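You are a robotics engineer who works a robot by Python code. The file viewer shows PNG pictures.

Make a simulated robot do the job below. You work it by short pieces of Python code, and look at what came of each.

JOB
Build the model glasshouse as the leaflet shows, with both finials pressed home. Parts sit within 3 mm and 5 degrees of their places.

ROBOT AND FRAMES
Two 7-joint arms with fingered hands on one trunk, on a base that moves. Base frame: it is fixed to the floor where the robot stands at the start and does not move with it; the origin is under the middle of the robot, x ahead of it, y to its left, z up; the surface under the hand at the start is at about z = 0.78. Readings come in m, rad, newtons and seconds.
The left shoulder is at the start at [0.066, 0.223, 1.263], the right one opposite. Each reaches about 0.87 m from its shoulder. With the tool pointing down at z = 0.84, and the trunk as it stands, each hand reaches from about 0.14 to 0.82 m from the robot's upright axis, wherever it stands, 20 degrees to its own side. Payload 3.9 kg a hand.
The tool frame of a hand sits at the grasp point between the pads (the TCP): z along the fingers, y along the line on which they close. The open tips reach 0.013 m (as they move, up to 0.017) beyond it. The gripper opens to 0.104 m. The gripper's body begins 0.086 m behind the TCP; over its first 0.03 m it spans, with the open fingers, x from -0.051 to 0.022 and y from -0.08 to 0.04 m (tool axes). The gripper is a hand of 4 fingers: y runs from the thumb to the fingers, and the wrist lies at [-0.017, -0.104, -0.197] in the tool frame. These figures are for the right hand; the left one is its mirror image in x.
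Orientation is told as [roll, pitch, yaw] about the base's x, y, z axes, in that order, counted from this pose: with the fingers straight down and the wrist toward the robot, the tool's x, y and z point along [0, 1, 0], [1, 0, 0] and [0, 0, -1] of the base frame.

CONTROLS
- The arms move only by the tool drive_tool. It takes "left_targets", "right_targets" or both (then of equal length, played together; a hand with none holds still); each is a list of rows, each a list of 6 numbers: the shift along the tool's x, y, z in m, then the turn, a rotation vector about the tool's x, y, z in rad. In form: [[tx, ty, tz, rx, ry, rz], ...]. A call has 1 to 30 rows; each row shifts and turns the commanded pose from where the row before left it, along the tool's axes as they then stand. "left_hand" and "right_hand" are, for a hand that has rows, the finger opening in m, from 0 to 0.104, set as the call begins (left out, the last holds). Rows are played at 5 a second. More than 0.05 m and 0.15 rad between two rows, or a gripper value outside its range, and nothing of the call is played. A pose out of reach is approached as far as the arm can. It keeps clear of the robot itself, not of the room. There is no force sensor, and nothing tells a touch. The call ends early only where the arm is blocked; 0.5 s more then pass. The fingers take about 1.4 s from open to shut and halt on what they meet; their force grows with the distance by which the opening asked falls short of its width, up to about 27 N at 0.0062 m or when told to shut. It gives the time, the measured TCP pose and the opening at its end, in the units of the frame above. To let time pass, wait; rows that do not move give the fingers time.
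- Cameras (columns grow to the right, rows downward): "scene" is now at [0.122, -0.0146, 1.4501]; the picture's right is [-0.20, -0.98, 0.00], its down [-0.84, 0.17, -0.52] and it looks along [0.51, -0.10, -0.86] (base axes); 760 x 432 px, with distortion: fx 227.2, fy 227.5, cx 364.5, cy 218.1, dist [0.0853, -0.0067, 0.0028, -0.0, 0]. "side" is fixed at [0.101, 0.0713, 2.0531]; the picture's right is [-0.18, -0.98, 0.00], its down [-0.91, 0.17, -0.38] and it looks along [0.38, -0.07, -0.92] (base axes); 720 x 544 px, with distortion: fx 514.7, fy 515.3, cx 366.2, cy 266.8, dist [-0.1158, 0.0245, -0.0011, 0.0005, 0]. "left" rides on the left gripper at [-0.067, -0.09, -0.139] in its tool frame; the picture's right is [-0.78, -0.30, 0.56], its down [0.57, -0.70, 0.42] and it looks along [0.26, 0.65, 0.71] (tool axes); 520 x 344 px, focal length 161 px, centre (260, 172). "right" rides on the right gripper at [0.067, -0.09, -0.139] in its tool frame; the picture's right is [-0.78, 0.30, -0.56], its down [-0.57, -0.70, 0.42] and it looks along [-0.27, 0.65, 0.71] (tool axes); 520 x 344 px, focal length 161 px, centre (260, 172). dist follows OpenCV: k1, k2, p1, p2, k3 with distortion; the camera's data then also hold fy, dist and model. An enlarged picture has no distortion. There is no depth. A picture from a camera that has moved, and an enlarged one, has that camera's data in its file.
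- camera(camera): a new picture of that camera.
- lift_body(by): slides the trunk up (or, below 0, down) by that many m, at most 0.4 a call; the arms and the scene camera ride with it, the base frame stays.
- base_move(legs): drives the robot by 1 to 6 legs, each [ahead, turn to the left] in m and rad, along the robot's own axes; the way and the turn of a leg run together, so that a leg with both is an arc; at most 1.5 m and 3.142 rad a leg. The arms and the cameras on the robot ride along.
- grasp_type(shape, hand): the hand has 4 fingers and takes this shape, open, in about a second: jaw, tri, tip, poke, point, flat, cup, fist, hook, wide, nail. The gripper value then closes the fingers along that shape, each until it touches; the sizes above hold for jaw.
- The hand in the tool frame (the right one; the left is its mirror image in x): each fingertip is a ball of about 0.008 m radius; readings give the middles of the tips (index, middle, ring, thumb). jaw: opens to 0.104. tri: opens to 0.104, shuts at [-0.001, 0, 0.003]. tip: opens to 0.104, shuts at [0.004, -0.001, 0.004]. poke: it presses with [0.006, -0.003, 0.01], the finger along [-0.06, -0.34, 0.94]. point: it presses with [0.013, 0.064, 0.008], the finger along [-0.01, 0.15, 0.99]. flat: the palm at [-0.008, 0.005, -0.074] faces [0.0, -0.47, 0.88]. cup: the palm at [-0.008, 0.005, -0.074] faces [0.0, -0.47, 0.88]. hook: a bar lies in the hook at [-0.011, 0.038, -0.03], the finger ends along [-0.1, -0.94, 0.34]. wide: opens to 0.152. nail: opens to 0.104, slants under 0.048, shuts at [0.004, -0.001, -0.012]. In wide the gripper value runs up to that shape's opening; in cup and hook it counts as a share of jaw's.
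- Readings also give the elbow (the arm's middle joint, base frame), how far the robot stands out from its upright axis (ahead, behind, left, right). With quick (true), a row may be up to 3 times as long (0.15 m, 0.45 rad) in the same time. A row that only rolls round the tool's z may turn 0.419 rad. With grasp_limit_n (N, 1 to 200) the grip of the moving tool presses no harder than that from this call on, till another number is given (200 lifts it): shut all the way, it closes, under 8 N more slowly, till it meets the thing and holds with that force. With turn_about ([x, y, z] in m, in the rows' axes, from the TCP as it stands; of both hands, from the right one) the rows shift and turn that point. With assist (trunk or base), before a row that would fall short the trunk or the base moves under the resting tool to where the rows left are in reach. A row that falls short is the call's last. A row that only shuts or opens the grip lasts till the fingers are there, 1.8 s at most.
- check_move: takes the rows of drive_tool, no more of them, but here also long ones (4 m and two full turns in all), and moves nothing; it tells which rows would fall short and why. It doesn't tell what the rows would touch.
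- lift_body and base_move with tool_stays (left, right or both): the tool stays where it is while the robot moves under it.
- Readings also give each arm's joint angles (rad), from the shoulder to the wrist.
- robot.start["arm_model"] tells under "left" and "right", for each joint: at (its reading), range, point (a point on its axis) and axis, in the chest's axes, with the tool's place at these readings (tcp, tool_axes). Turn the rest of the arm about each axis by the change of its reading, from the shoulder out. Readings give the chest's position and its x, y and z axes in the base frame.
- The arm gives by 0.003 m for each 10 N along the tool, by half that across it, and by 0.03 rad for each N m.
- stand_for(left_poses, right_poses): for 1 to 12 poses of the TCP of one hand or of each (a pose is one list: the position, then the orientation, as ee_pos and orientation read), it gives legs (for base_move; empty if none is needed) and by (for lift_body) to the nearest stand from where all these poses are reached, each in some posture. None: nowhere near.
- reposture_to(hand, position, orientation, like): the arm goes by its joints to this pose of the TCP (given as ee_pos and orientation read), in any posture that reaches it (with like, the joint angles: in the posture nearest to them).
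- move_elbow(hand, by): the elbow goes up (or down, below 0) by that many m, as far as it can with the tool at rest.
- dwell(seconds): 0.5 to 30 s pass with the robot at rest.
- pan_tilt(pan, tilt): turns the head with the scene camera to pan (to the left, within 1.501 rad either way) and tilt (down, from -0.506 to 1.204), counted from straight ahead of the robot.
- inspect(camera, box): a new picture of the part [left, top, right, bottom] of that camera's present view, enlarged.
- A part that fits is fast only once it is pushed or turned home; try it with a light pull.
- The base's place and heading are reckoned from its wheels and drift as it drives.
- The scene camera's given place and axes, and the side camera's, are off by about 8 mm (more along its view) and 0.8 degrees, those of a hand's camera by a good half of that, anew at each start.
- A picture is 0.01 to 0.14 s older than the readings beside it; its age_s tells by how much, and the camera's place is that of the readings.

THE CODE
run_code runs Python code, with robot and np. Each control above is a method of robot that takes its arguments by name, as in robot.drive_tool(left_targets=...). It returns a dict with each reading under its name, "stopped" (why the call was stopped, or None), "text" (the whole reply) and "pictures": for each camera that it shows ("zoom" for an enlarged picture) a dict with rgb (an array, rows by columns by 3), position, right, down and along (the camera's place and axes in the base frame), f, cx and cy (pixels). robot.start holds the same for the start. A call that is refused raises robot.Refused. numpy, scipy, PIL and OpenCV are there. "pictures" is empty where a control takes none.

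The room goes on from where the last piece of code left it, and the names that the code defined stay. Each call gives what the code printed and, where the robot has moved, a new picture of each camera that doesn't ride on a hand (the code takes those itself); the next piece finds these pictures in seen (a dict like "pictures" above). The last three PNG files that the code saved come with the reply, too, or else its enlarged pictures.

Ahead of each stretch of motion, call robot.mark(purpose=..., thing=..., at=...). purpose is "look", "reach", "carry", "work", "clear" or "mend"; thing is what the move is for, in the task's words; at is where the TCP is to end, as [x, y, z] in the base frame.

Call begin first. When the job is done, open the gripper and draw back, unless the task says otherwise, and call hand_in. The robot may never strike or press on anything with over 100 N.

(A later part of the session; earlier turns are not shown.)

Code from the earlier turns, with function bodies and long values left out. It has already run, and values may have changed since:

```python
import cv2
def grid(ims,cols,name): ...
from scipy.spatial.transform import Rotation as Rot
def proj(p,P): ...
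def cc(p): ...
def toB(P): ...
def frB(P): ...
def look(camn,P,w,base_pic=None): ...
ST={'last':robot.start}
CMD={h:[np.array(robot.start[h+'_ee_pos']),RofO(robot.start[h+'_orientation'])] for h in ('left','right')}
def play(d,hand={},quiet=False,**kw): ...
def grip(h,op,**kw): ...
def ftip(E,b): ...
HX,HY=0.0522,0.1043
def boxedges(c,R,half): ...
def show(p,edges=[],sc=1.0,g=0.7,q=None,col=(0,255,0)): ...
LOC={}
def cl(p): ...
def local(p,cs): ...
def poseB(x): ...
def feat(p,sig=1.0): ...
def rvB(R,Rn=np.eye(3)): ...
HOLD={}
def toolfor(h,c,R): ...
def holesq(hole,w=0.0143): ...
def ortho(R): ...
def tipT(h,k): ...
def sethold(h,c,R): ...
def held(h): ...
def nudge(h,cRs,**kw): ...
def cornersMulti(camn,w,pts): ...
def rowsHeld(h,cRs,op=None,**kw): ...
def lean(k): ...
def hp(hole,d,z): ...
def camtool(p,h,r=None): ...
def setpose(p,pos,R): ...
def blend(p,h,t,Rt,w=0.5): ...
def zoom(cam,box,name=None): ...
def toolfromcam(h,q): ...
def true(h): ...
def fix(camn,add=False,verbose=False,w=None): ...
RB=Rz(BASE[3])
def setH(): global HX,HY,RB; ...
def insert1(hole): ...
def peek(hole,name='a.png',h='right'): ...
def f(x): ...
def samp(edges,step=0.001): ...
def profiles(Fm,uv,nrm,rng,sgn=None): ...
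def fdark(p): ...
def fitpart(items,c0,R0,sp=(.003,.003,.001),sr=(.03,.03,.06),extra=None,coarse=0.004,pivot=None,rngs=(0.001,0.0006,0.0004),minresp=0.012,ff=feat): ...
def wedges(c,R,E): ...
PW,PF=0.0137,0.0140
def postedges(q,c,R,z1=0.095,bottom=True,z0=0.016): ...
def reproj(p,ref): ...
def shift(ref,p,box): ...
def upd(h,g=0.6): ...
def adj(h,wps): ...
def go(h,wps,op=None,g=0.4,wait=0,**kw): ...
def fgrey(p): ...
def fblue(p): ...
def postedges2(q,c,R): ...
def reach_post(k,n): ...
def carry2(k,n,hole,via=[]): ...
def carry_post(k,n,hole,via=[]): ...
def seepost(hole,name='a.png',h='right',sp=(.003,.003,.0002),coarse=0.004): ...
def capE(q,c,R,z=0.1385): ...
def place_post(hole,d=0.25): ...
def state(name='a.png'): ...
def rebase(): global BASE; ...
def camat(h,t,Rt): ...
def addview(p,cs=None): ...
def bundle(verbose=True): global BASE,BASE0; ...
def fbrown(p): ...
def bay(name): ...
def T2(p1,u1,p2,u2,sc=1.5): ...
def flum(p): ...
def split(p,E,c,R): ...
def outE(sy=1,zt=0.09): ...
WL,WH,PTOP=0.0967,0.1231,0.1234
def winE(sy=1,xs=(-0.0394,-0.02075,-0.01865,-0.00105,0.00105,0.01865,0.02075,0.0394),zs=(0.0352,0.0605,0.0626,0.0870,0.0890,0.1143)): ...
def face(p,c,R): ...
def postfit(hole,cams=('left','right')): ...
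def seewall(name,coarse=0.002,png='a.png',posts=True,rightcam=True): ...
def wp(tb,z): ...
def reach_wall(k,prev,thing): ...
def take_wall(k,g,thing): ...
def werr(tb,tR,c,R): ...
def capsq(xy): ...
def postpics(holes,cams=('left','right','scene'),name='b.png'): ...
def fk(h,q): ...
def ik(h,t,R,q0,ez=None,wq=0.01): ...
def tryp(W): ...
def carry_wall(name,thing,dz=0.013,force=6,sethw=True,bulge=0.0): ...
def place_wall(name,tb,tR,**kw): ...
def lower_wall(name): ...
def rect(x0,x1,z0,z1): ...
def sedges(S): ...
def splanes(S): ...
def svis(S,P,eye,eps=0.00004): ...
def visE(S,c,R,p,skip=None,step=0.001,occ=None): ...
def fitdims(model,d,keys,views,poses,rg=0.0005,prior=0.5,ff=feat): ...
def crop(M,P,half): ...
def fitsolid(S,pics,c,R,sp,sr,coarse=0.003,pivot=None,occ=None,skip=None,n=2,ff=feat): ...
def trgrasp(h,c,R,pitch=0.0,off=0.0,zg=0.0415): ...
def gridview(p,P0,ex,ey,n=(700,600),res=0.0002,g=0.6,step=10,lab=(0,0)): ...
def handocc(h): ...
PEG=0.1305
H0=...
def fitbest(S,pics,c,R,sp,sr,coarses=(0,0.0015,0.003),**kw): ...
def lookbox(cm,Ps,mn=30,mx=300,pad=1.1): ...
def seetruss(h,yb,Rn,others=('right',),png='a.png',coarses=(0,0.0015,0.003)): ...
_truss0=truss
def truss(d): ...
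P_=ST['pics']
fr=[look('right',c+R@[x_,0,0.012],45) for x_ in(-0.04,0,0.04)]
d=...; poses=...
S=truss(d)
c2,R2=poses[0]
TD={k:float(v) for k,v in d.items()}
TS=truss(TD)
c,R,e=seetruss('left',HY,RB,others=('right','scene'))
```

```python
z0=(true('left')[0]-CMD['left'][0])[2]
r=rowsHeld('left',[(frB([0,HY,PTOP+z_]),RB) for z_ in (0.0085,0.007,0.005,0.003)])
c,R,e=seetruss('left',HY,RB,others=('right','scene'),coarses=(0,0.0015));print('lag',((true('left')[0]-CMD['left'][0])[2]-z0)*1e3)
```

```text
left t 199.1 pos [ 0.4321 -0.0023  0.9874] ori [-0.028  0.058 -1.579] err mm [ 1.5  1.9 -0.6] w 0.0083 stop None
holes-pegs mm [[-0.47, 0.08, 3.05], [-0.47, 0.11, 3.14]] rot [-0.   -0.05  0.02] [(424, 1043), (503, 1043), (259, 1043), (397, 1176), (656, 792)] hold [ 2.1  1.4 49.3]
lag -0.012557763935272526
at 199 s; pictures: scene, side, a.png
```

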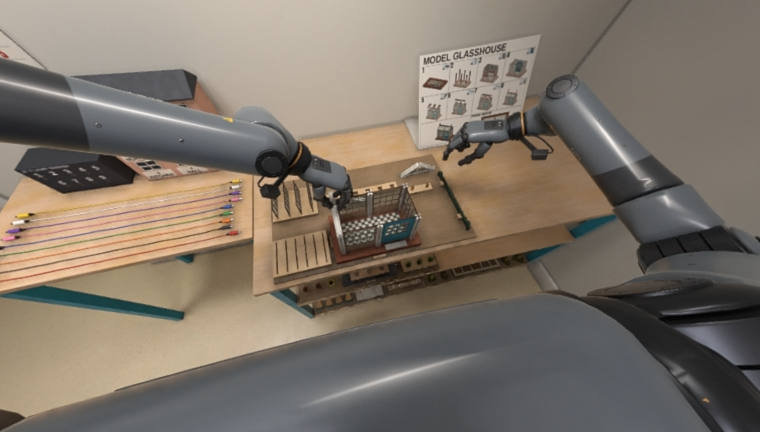

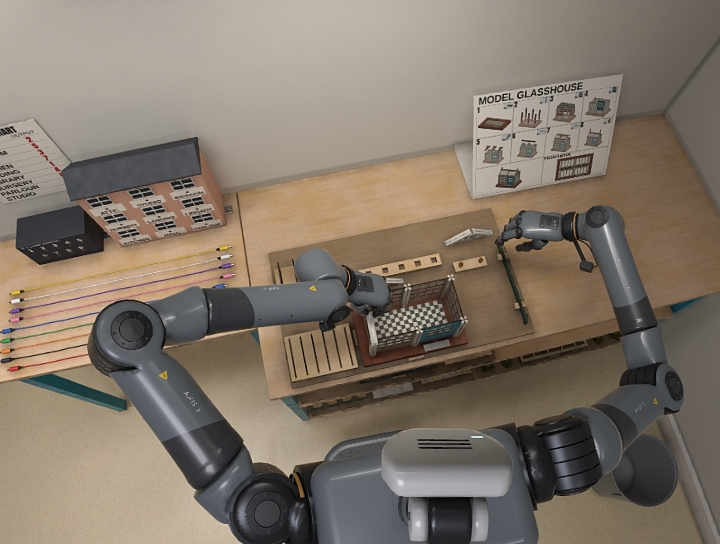

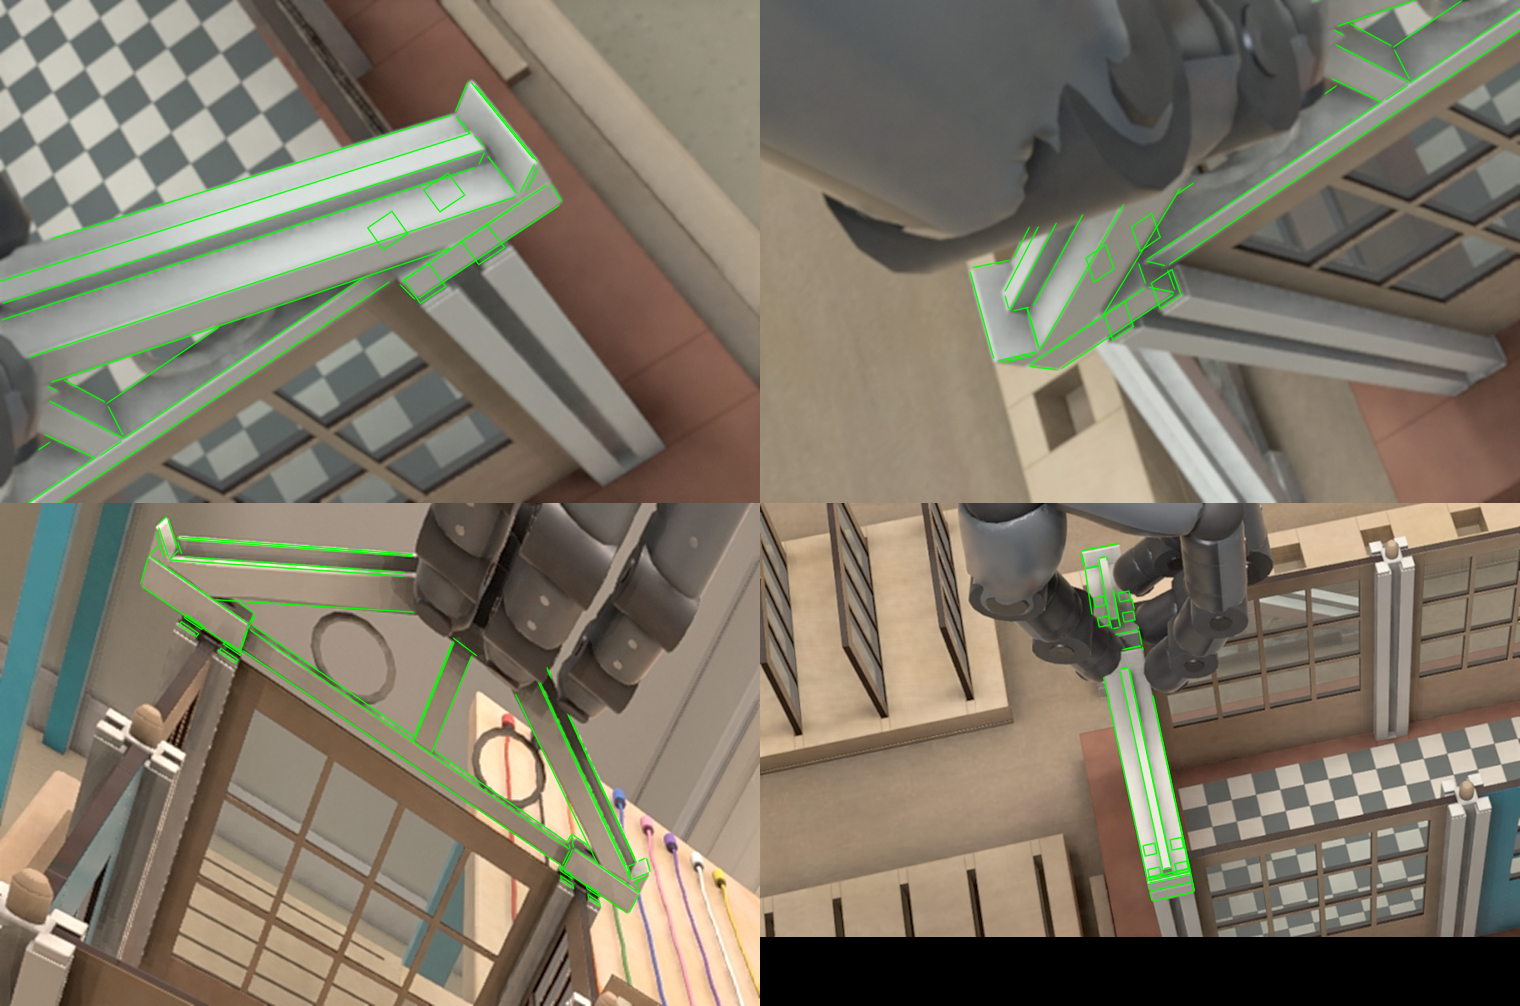

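```python
r=play({'left':[(CMD['left'][0]+[0,0,dz_],CMD['left'][1]) for dz_ in(-0.002,-0.0035)]})
c,R,e=seetruss('left',HY,RB,others=('right',),coarses=(0,),png='b.png');print('lag',((true('left')[0]-CMD['left'][0])[2]-z0)*1e3)
if e[:,2].max()<0.001:
    robot.mark(purpose='clear',thing='truss',at=(true('left')[0]+[0,0,0.03]).tolist())
    r=grip('left',0.024);print(r['left_fingertips'])
    fix('left');sethold('left',c,R)
    c,R,e=seetruss('left',HY,RB,others=('right','scene'),coarses=(0,0.0015))
```

```text
left t 199.7 pos [ 0.4316 -0.0024  0.9853] ori [-0.024  0.058 -1.578] err mm [1.  1.8 0.8] w 0.0083 stop None
holes-pegs mm [[-0.16, -0.63, 0.59], [-0.16, -0.63, 0.57]] rot [ 0.14  0.02 -0.  ] [(416, 1043), (504, 1043), (271, 1043), (450, 1176)] hold [ 2.   1.4 49.2]
lag 0.8282673768088555
left t 201.0 pos [ 0.4325 -0.0028  0.9842] ori [-0.027  0.057 -1.58 ] err mm [ 1.9  1.4 -0.3] w 0.0277 stop None
[[-0.009, 0.0208, 0.0037], [0.0109, 0.021, 0.0049], [0.031, 0.02, -0.0001], [-0.0002, -0.0234, 0.0032]]
holes-pegs mm [[0.68, 3.98, 1.98], [0.66, 5.42, 3.7]] rot [ 3.43 -0.78  0.82] [(192, 1038), (195, 1038), (151, 1038), (248, 1086), (230, 1184)] hold [ 2.6 -3.5 46.3]
at 201 s; pictures: scene, side, b.png, a.png
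```

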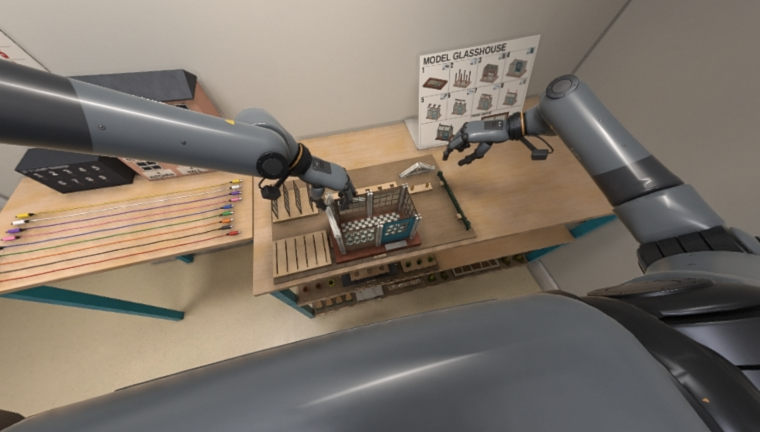

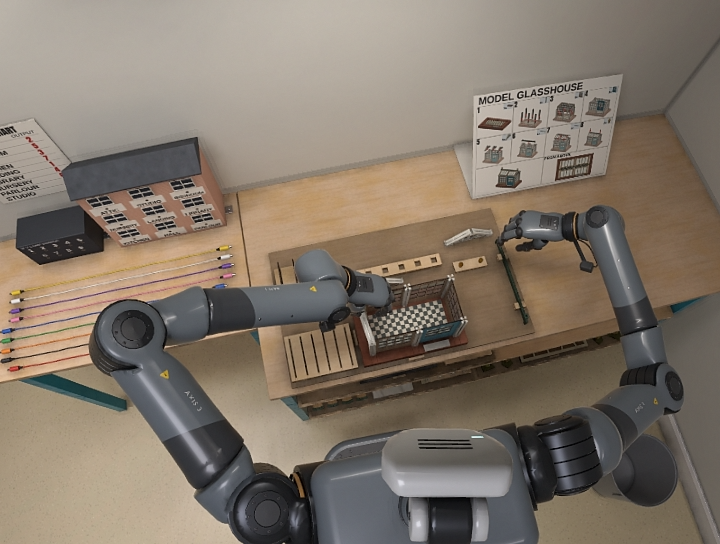

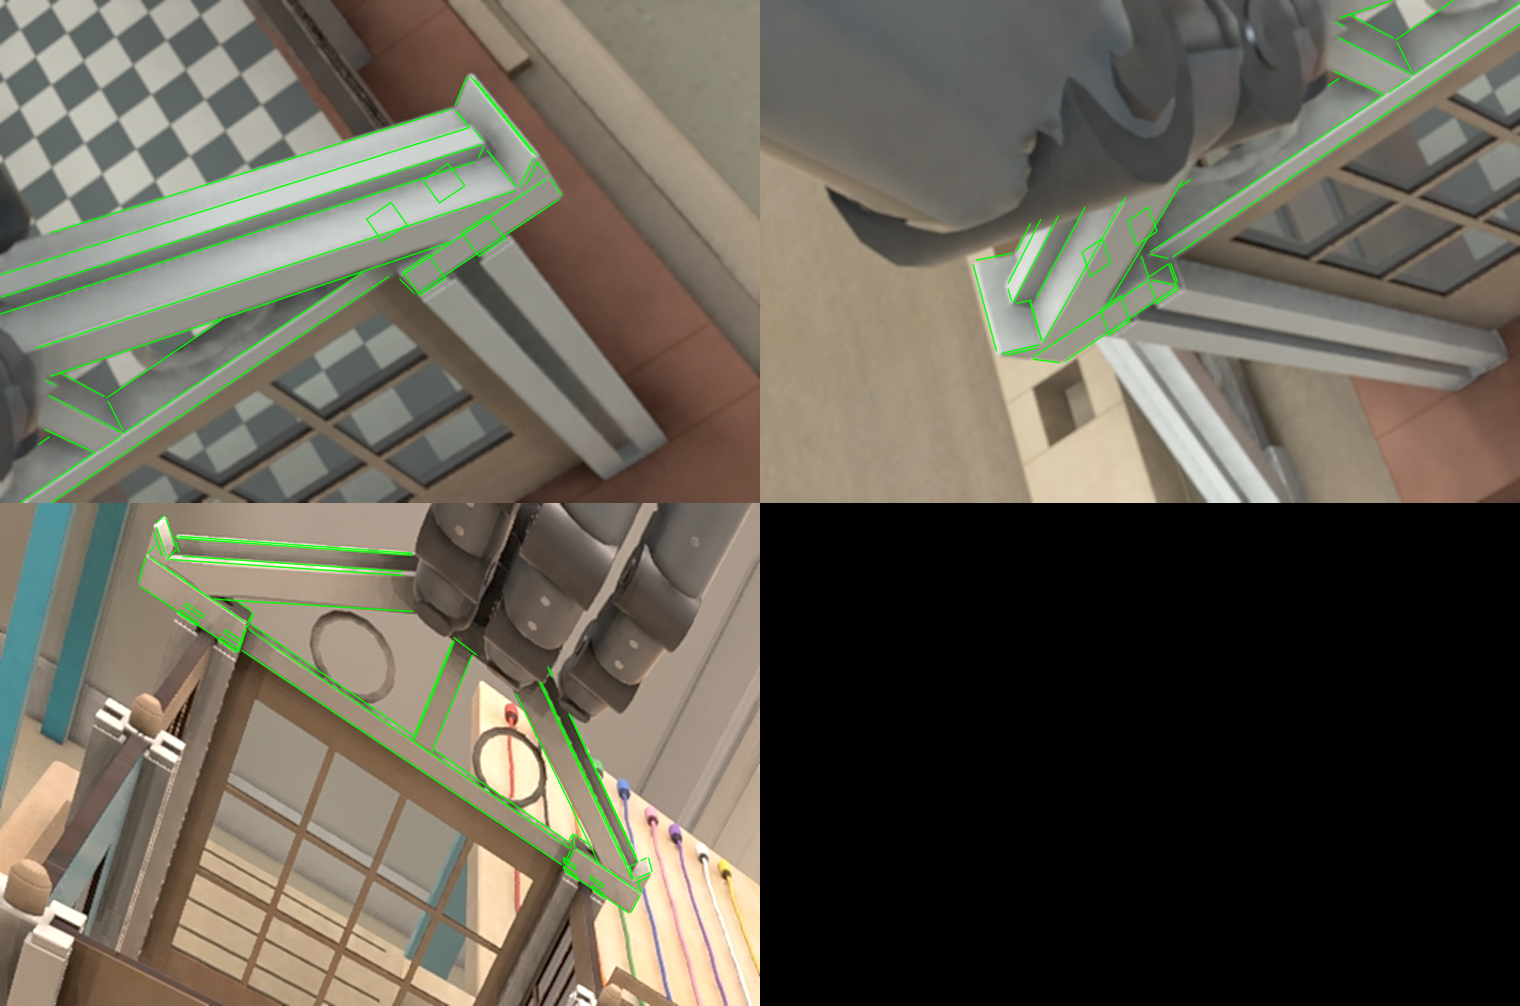

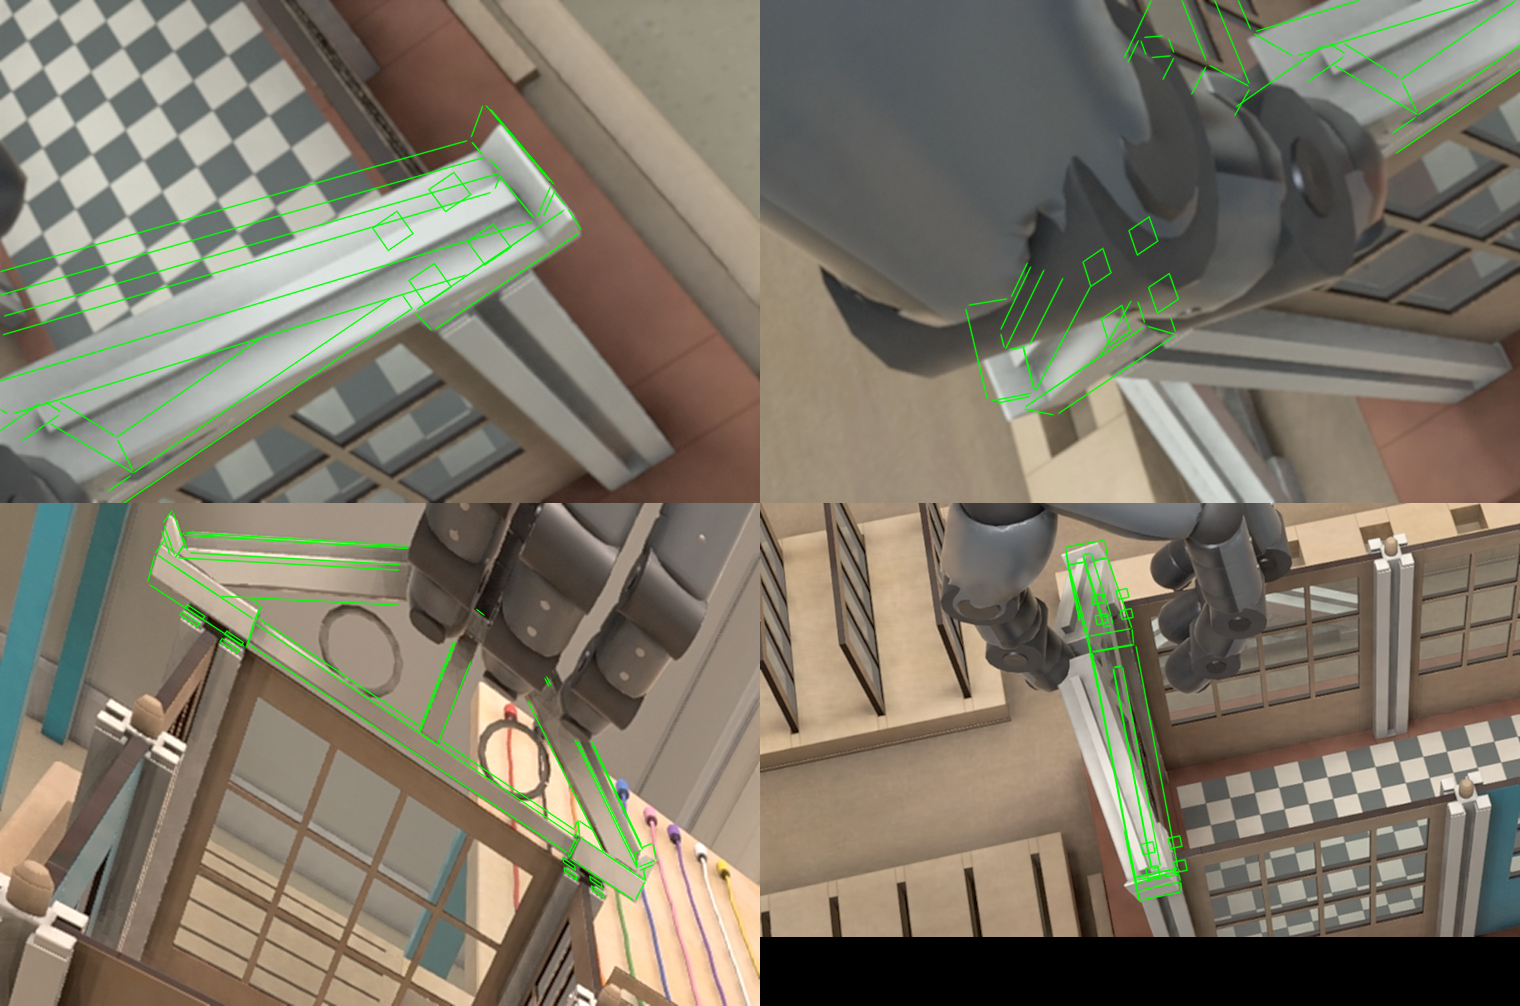

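```python
best=None
oc=handocc('left');P_=ST['pics']
for ang in (-10,-13,-16):
    R=RB@Rot.from_rotvec([np.radians(ang),0,0]).as_matrix();c=frB([0,HY+0.002,PTOP+0.002])
    o_=fitsolid(TS,P_,c,R,(.002,.002,.002),(.03,.03,.03),coarse=0.002,occ=oc,pivot=(0,0,0.02));sc=sum(i[0] for i in o_[3])
    if best is None or sc>best[0]: best=(sc,o_)
c,R,sd,inl=best[1];print(toB(c)*1e3,np.degrees(rvB(R)),inl)
print('thumb in truss frame',R.T@(tipT('left',3)-c)*1e3)
rebase()
ims=[]
for cm,w in (('scene',26),('left',60),('side',30),('right',40)):
    p=look(cm,c+R@[0,0.005,0.045] if cm!='right' else c+R@[-0.052,0,0],w);im=show(p,wedges(c,R,visE(TS,c,R,p,occ=oc)) if cm!='scene' else [],760/p['rgb'].shape[1],g=0.55,q=cl(p));ims.append(im)
grid(ims,2,'a.png')
```

```text
[  0.7662 108.5493 125.6041] [-12.9608   0.1199  -0.1077] [(362, 867), (468, 867), (266, 867), (376, 1067), (838, 1294)]
thumb in truss frame [-1.0007  7.7921 47.821 ]
base shift [0.4104 0.1536 0.48  ] 82 0.5791209953961556
at 201 s; pictures: a.png
```

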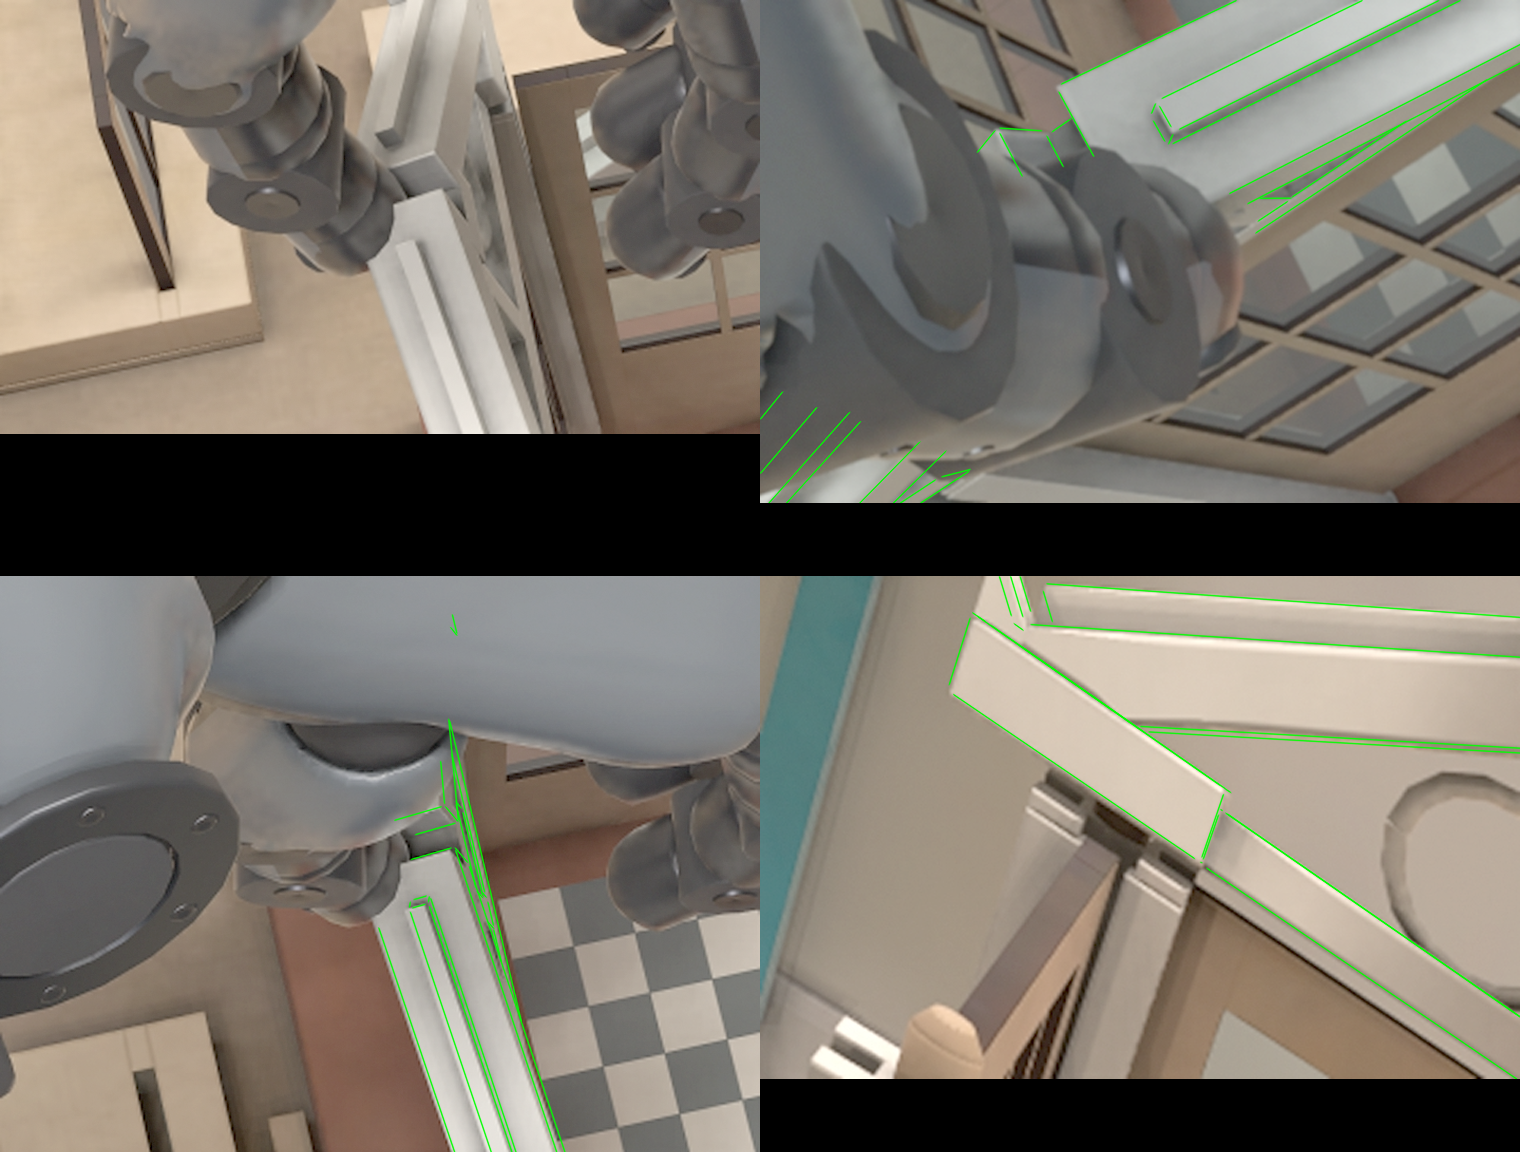

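```python
rr=robot.camera(camera='left');print({k:v for k,v in rr.items() if k not in('pictures','text')});print(rr['text'][:900])
print(ST['last']['text'][:1500])
ctilt,Rtilt=c,R
ims=[]
for xy in((-HX,HY),(HX,HY)):
    for cm in ('left','scene'):
        p=look(cm,frB([*xy,0.10]),50 if cm=='left' else 34)
        E=[[frB([xy[0]+a*PW/2,xy[1]+b*PW/2,0]),frB([xy[0]+a*PW/2,xy[1]+b*PW/2,PTOP])] for a,b in((-1,1),(1,1),(-1,-1))]
        ims.append(show(p,E,760/p['rgb'].shape[1],g=0.6,q=cl(p)))
grid(ims,2,'a.png')
```

```text
{'stopped': None, 'taken': ''}
taken
clock: 201.0
left_ee_pos: [0.4325, -0.0028, 0.9842]
left_orientation: [-0.027, 0.057, -1.58]
left_grip_width: 0.0277
left_shape: jaw
left_fingertips: [[-0.009, 0.0208, 0.0037], [0.0109, 0.021, 0.0049], [0.031, 0.02, -0.0001], [-0.0002, -0.0234, 0.0032]]
left_joint angles: [1.806, 0.988, -1.92, 2.171, 1.902, -0.44, -0.333]
left_elbow: [0.3266, 0.3568, 1.3779]
right_ee_pos: [0.5448, -0.3652, 0.9551]
right_orientation: [0.002, -0.351, 1.12]
right_grip_width: 0.0319
right_shape: tip
right_fingertips: [[0.0088, 0.024, 0.005], [-0.0103, -0.0034, -0.0468], [-0.03, -0.0064, -0.0541], [0.0, -0.0281, 0.0031]]
right_joint angles: [0.178, 1.066, -0.049, 1.532, 1.974, -1.229, -1.194]
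right_elbow: [0.138, -0.4732, 1.1289]
left joints allow a turn about the tool's z of: [3.142, 0.0]
trunk travel left (down, up): [-0.715, 0.225]
robot x, y, heading: [-0.0006, -0.0013, 0.002]
stands out: [0.592, 0.235, 0.432, 0.576]
chest position: [0.0005, 0.0004, 1.2612]
chest axes: [[1.0, 0.0, 0.0001], [0.0, 1.0, 0.0002], [-0.0001, -0.0002, 1.0]]
head pan, tilt: [-0.202, 1.028]
at 201 s; pictures: a.png
```

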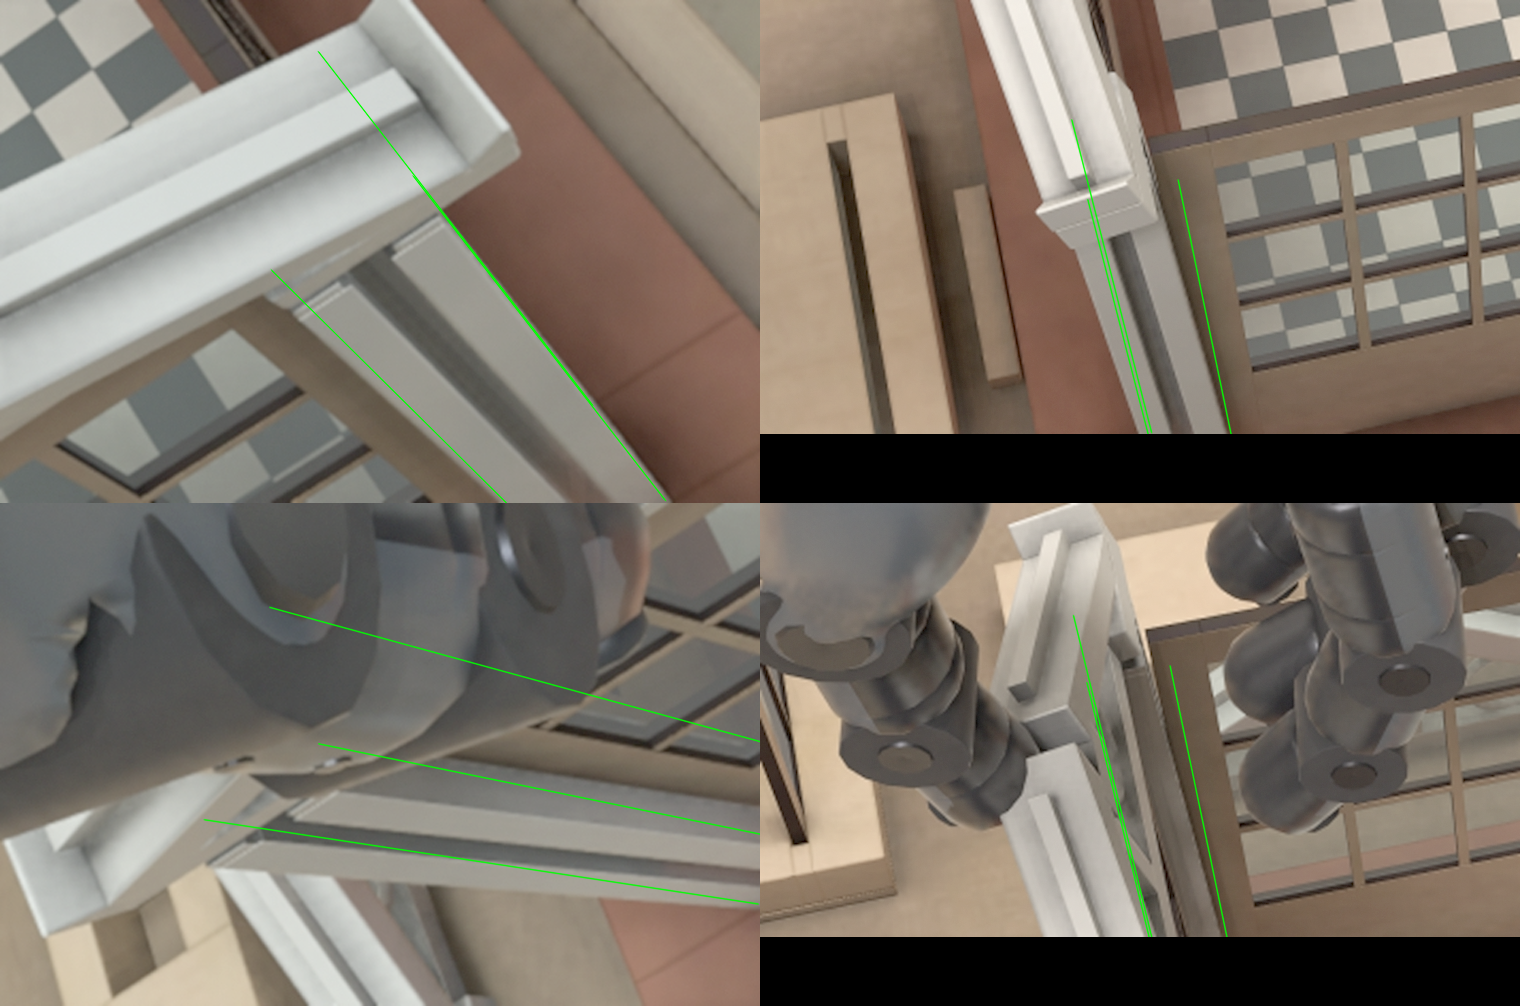

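```python
def tipsim(p,h,sc=1.0,g=0.55,E=[]):
    q=cl(p);im=show(p,E,sc,g=g,q=q)
    for k in range(4):
        P=tipT(h,k);uv=proj(q,P)[0]*sc-0.5;d=(P-q['position'])@q['along']
        cv2.circle(im,(int(uv[0]*16),int(uv[1]*16)),int(16*sc*q['f']*0.008/d),(255,0,0),1,cv2.LINE_AA,4);cv2.drawMarker(im,(int(uv[0]),int(uv[1])),(255,0,0),0,7)
    return im
ims=[]
for cm,w in (('scene',30),('side',36),('right',50),('left',90)):
    p=look(cm,c+R@[0,-0.005,0.045],w);ims.append(tipsim(p,'left',760/p['rgb'].shape[1],E=wedges(c,R,[e_ for e_ in sedges(TS) if min(e_[0][2],e_[1][2])>0.034])))
grid(ims,2,'a.png')
```

```text
at 201 s; pictures: a.png
```

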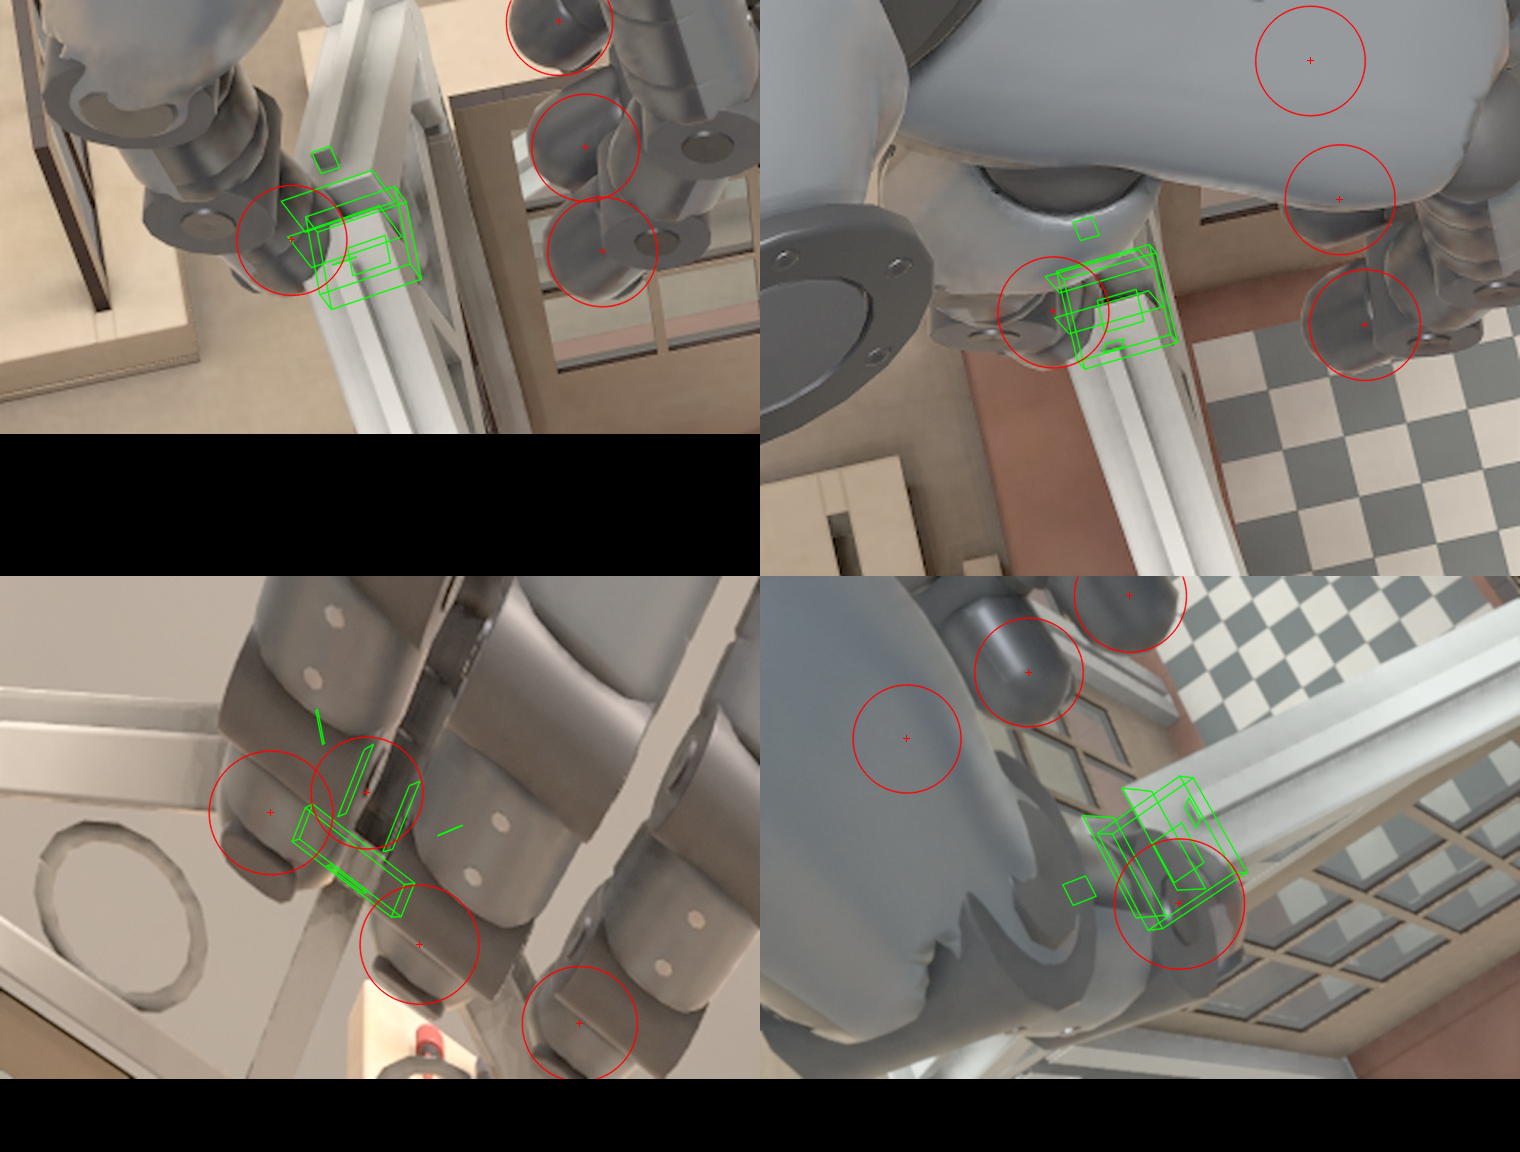

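```python
def trstate(yb,c,R,h='left',others=('right','scene'),angs=(0,),png='a.png'):
    fix(h)
    for o_ in others: fix(o_,w=110 if o_ in('left','right') else None)
    oc=handocc(h)
    own=[look(h,c+R@[0,0,0.02],190),look(h,c+R@[-0.045,0,0.008],80),look(h,c+R@[0.045,0,0.008],80)]
    oth=[lookbox(o_,[c+R@v_ for v_ in([-.072,0,-.025],[.072,0,-.025],[-.072,0,.012],[.072,0,.012],[0,0,.045])]) for o_ in others]
    best=None
    for ang in angs:
        o_=fitsolid(TS,own+oth,c,R@Rot.from_rotvec([np.radians(ang),0,0]).as_matrix(),(.002,.002,.002),(.03,.03,.03),coarse=0.002,occ=oc,pivot=(0,0,0.02));sc=sum(i[0] for i in o_[3])
        if best is None or sc>best[0]: best=(sc,o_)
    c,R,sd,inl=best[1];print('truss-nominal',(toB(c)-[0,yb,PTOP])*1e3,'rot',np.degrees(rvB(R)),inl)
    print('thumb in truss frame',R.T@(tipT(h,3)-c)*1e3,'tips',ST['last'][h+'_fingertips'],'true-cmd',(true(h)[0]-CMD[h][0])*1e3)
    z=look('scene',c+R@[0,0,0.045],30)
    grid([show(p,wedges(c,R,visE(TS,c,R,p,occ=oc))+capsq((-HX,yb))+capsq((HX,yb)),760/p['rgb'].shape[1],q=cl(p)) for p in [own[1]]+oth]+[tipsim(z,h)],2,png)
    return c,R
robot.mark(purpose='mend',thing='truss',at=(true('left')[0]-RB[:,1]*0.013).tolist())
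p0,R0_=CMD['left']
r=play({'left':[(p0-RB[:,1]*d_,R0_) for d_ in(0.002,0.005,0.008,0.011,0.013)]})
c,R=trstate(HY,frB([0,HY+0.001,PTOP+0.0005]),RB,angs=(0,-4,4))
```

```text
left t 202.3 pos [ 0.4327 -0.016   0.9862] ori [-0.027  0.061 -1.578] err mm [1.6 1.2 1.7] w 0.0255 stop None
truss-nominal [ 1.2113 -1.0365  0.9193] rot [ 0.0591 -0.0965 -0.045 ] [(503, 1062), (414, 1062), (269, 1062), (377, 1099), (843, 984)]
thumb in truss frame [-1.5812  7.8249 46.8187] tips [[-0.009, 0.0208, 0.0037], [0.0109, 0.021, 0.0049], [0.031, 0.02, -0.0001], [-0.0005, -0.021, 0.0035]] true-cmd [1.8971 1.3091 0.9045]
at 202 s; pictures: scene, side, a.png
```

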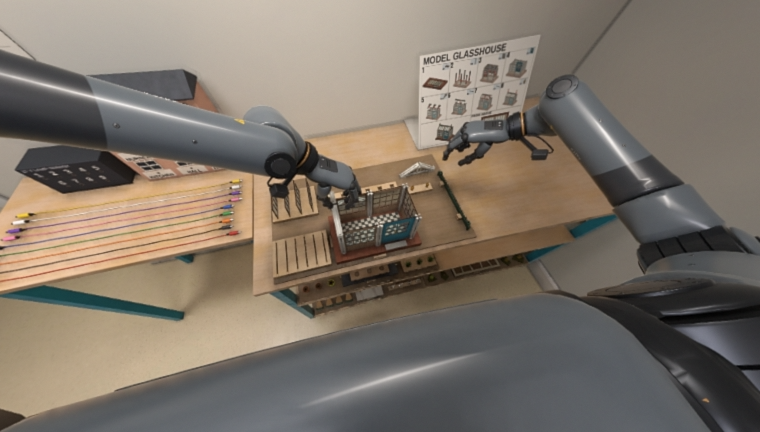

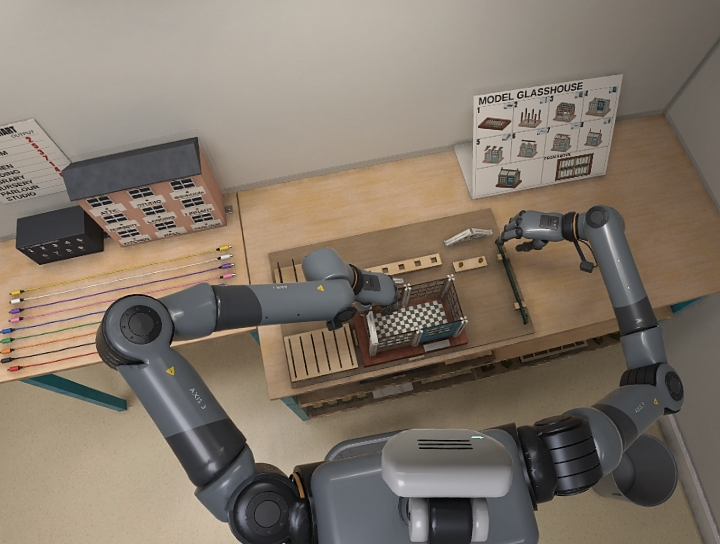

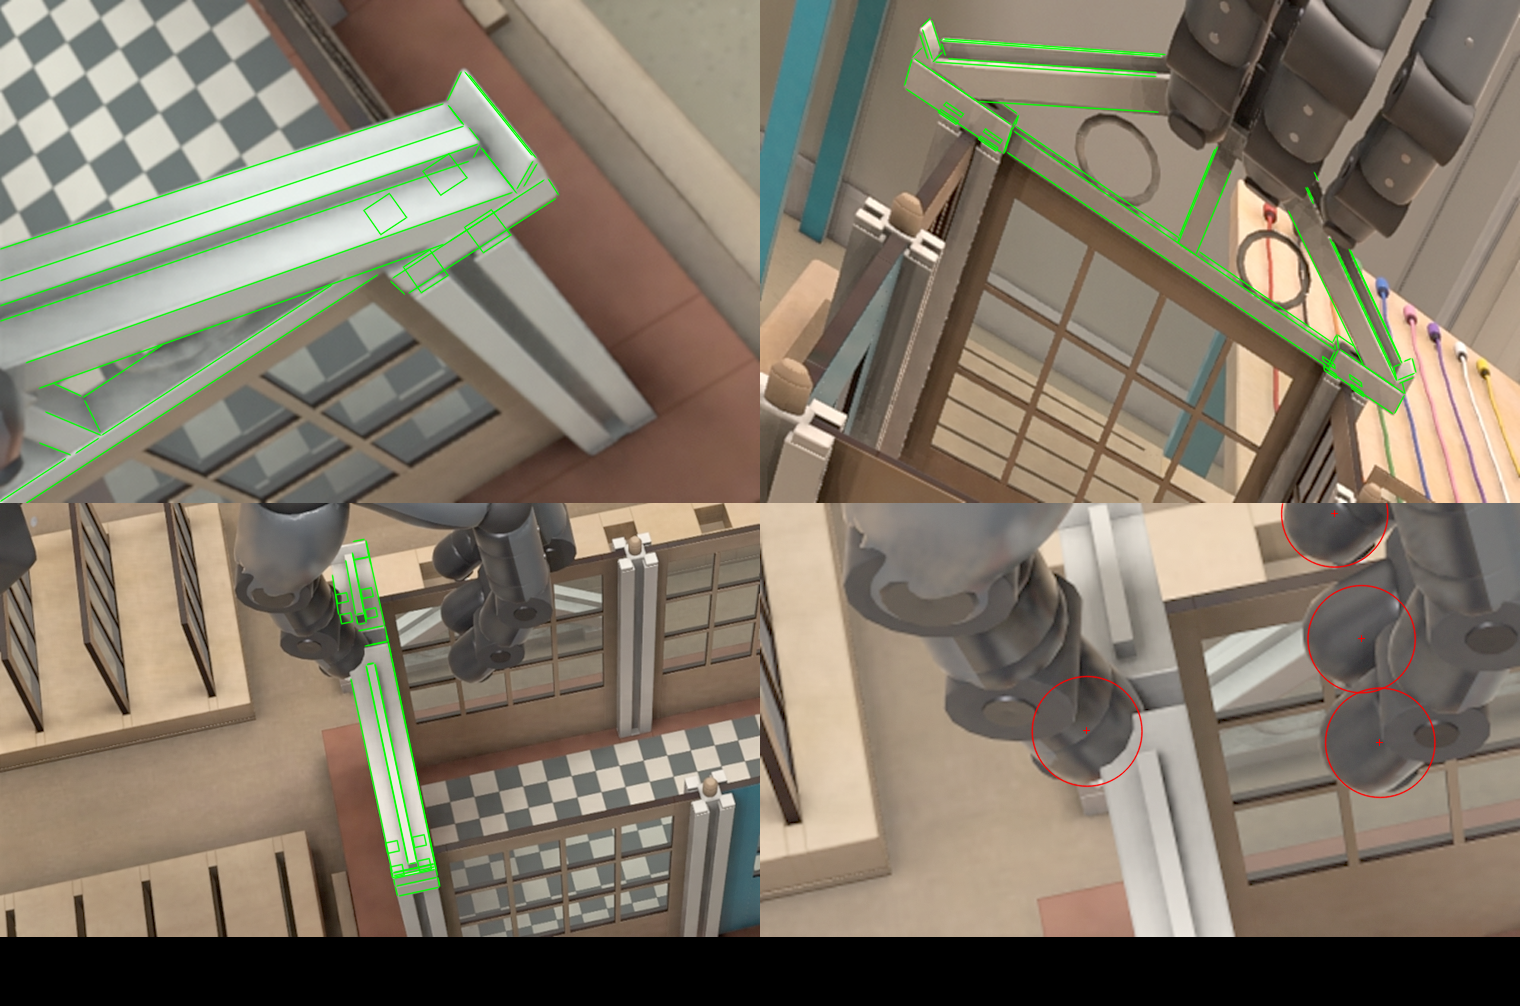

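```python
p0,R0_=CMD['left']
r=play({'left':[(p0+[0,0,d_],R0_) for d_ in(0.0015,0.0035)]})
c,R=trstate(HY,c,R,angs=(0,))
```

```text
left t 203.0 pos [ 0.4326 -0.0164  0.9873] ori [-0.028  0.059 -1.578] err mm [ 1.5  0.8 -0.7] w 0.0254 stop None
truss-nominal [ 0.5501 -1.1474  2.2311] rot [ 0.0063 -0.0626 -0.0357] [(478, 1065), (486, 1065), (293, 1065), (374, 1110), (892, 1012)]
thumb in truss frame [-0.8138  7.9559 47.1595] tips [[-0.009, 0.0208, 0.0037], [0.0109, 0.021, 0.0049], [0.031, 0.02, -0.0001], [-0.0005, -0.021, 0.0035]] true-cmd [ 2.0289  1.3805 -0.9154]
at 203 s; pictures: scene, side, a.png
```

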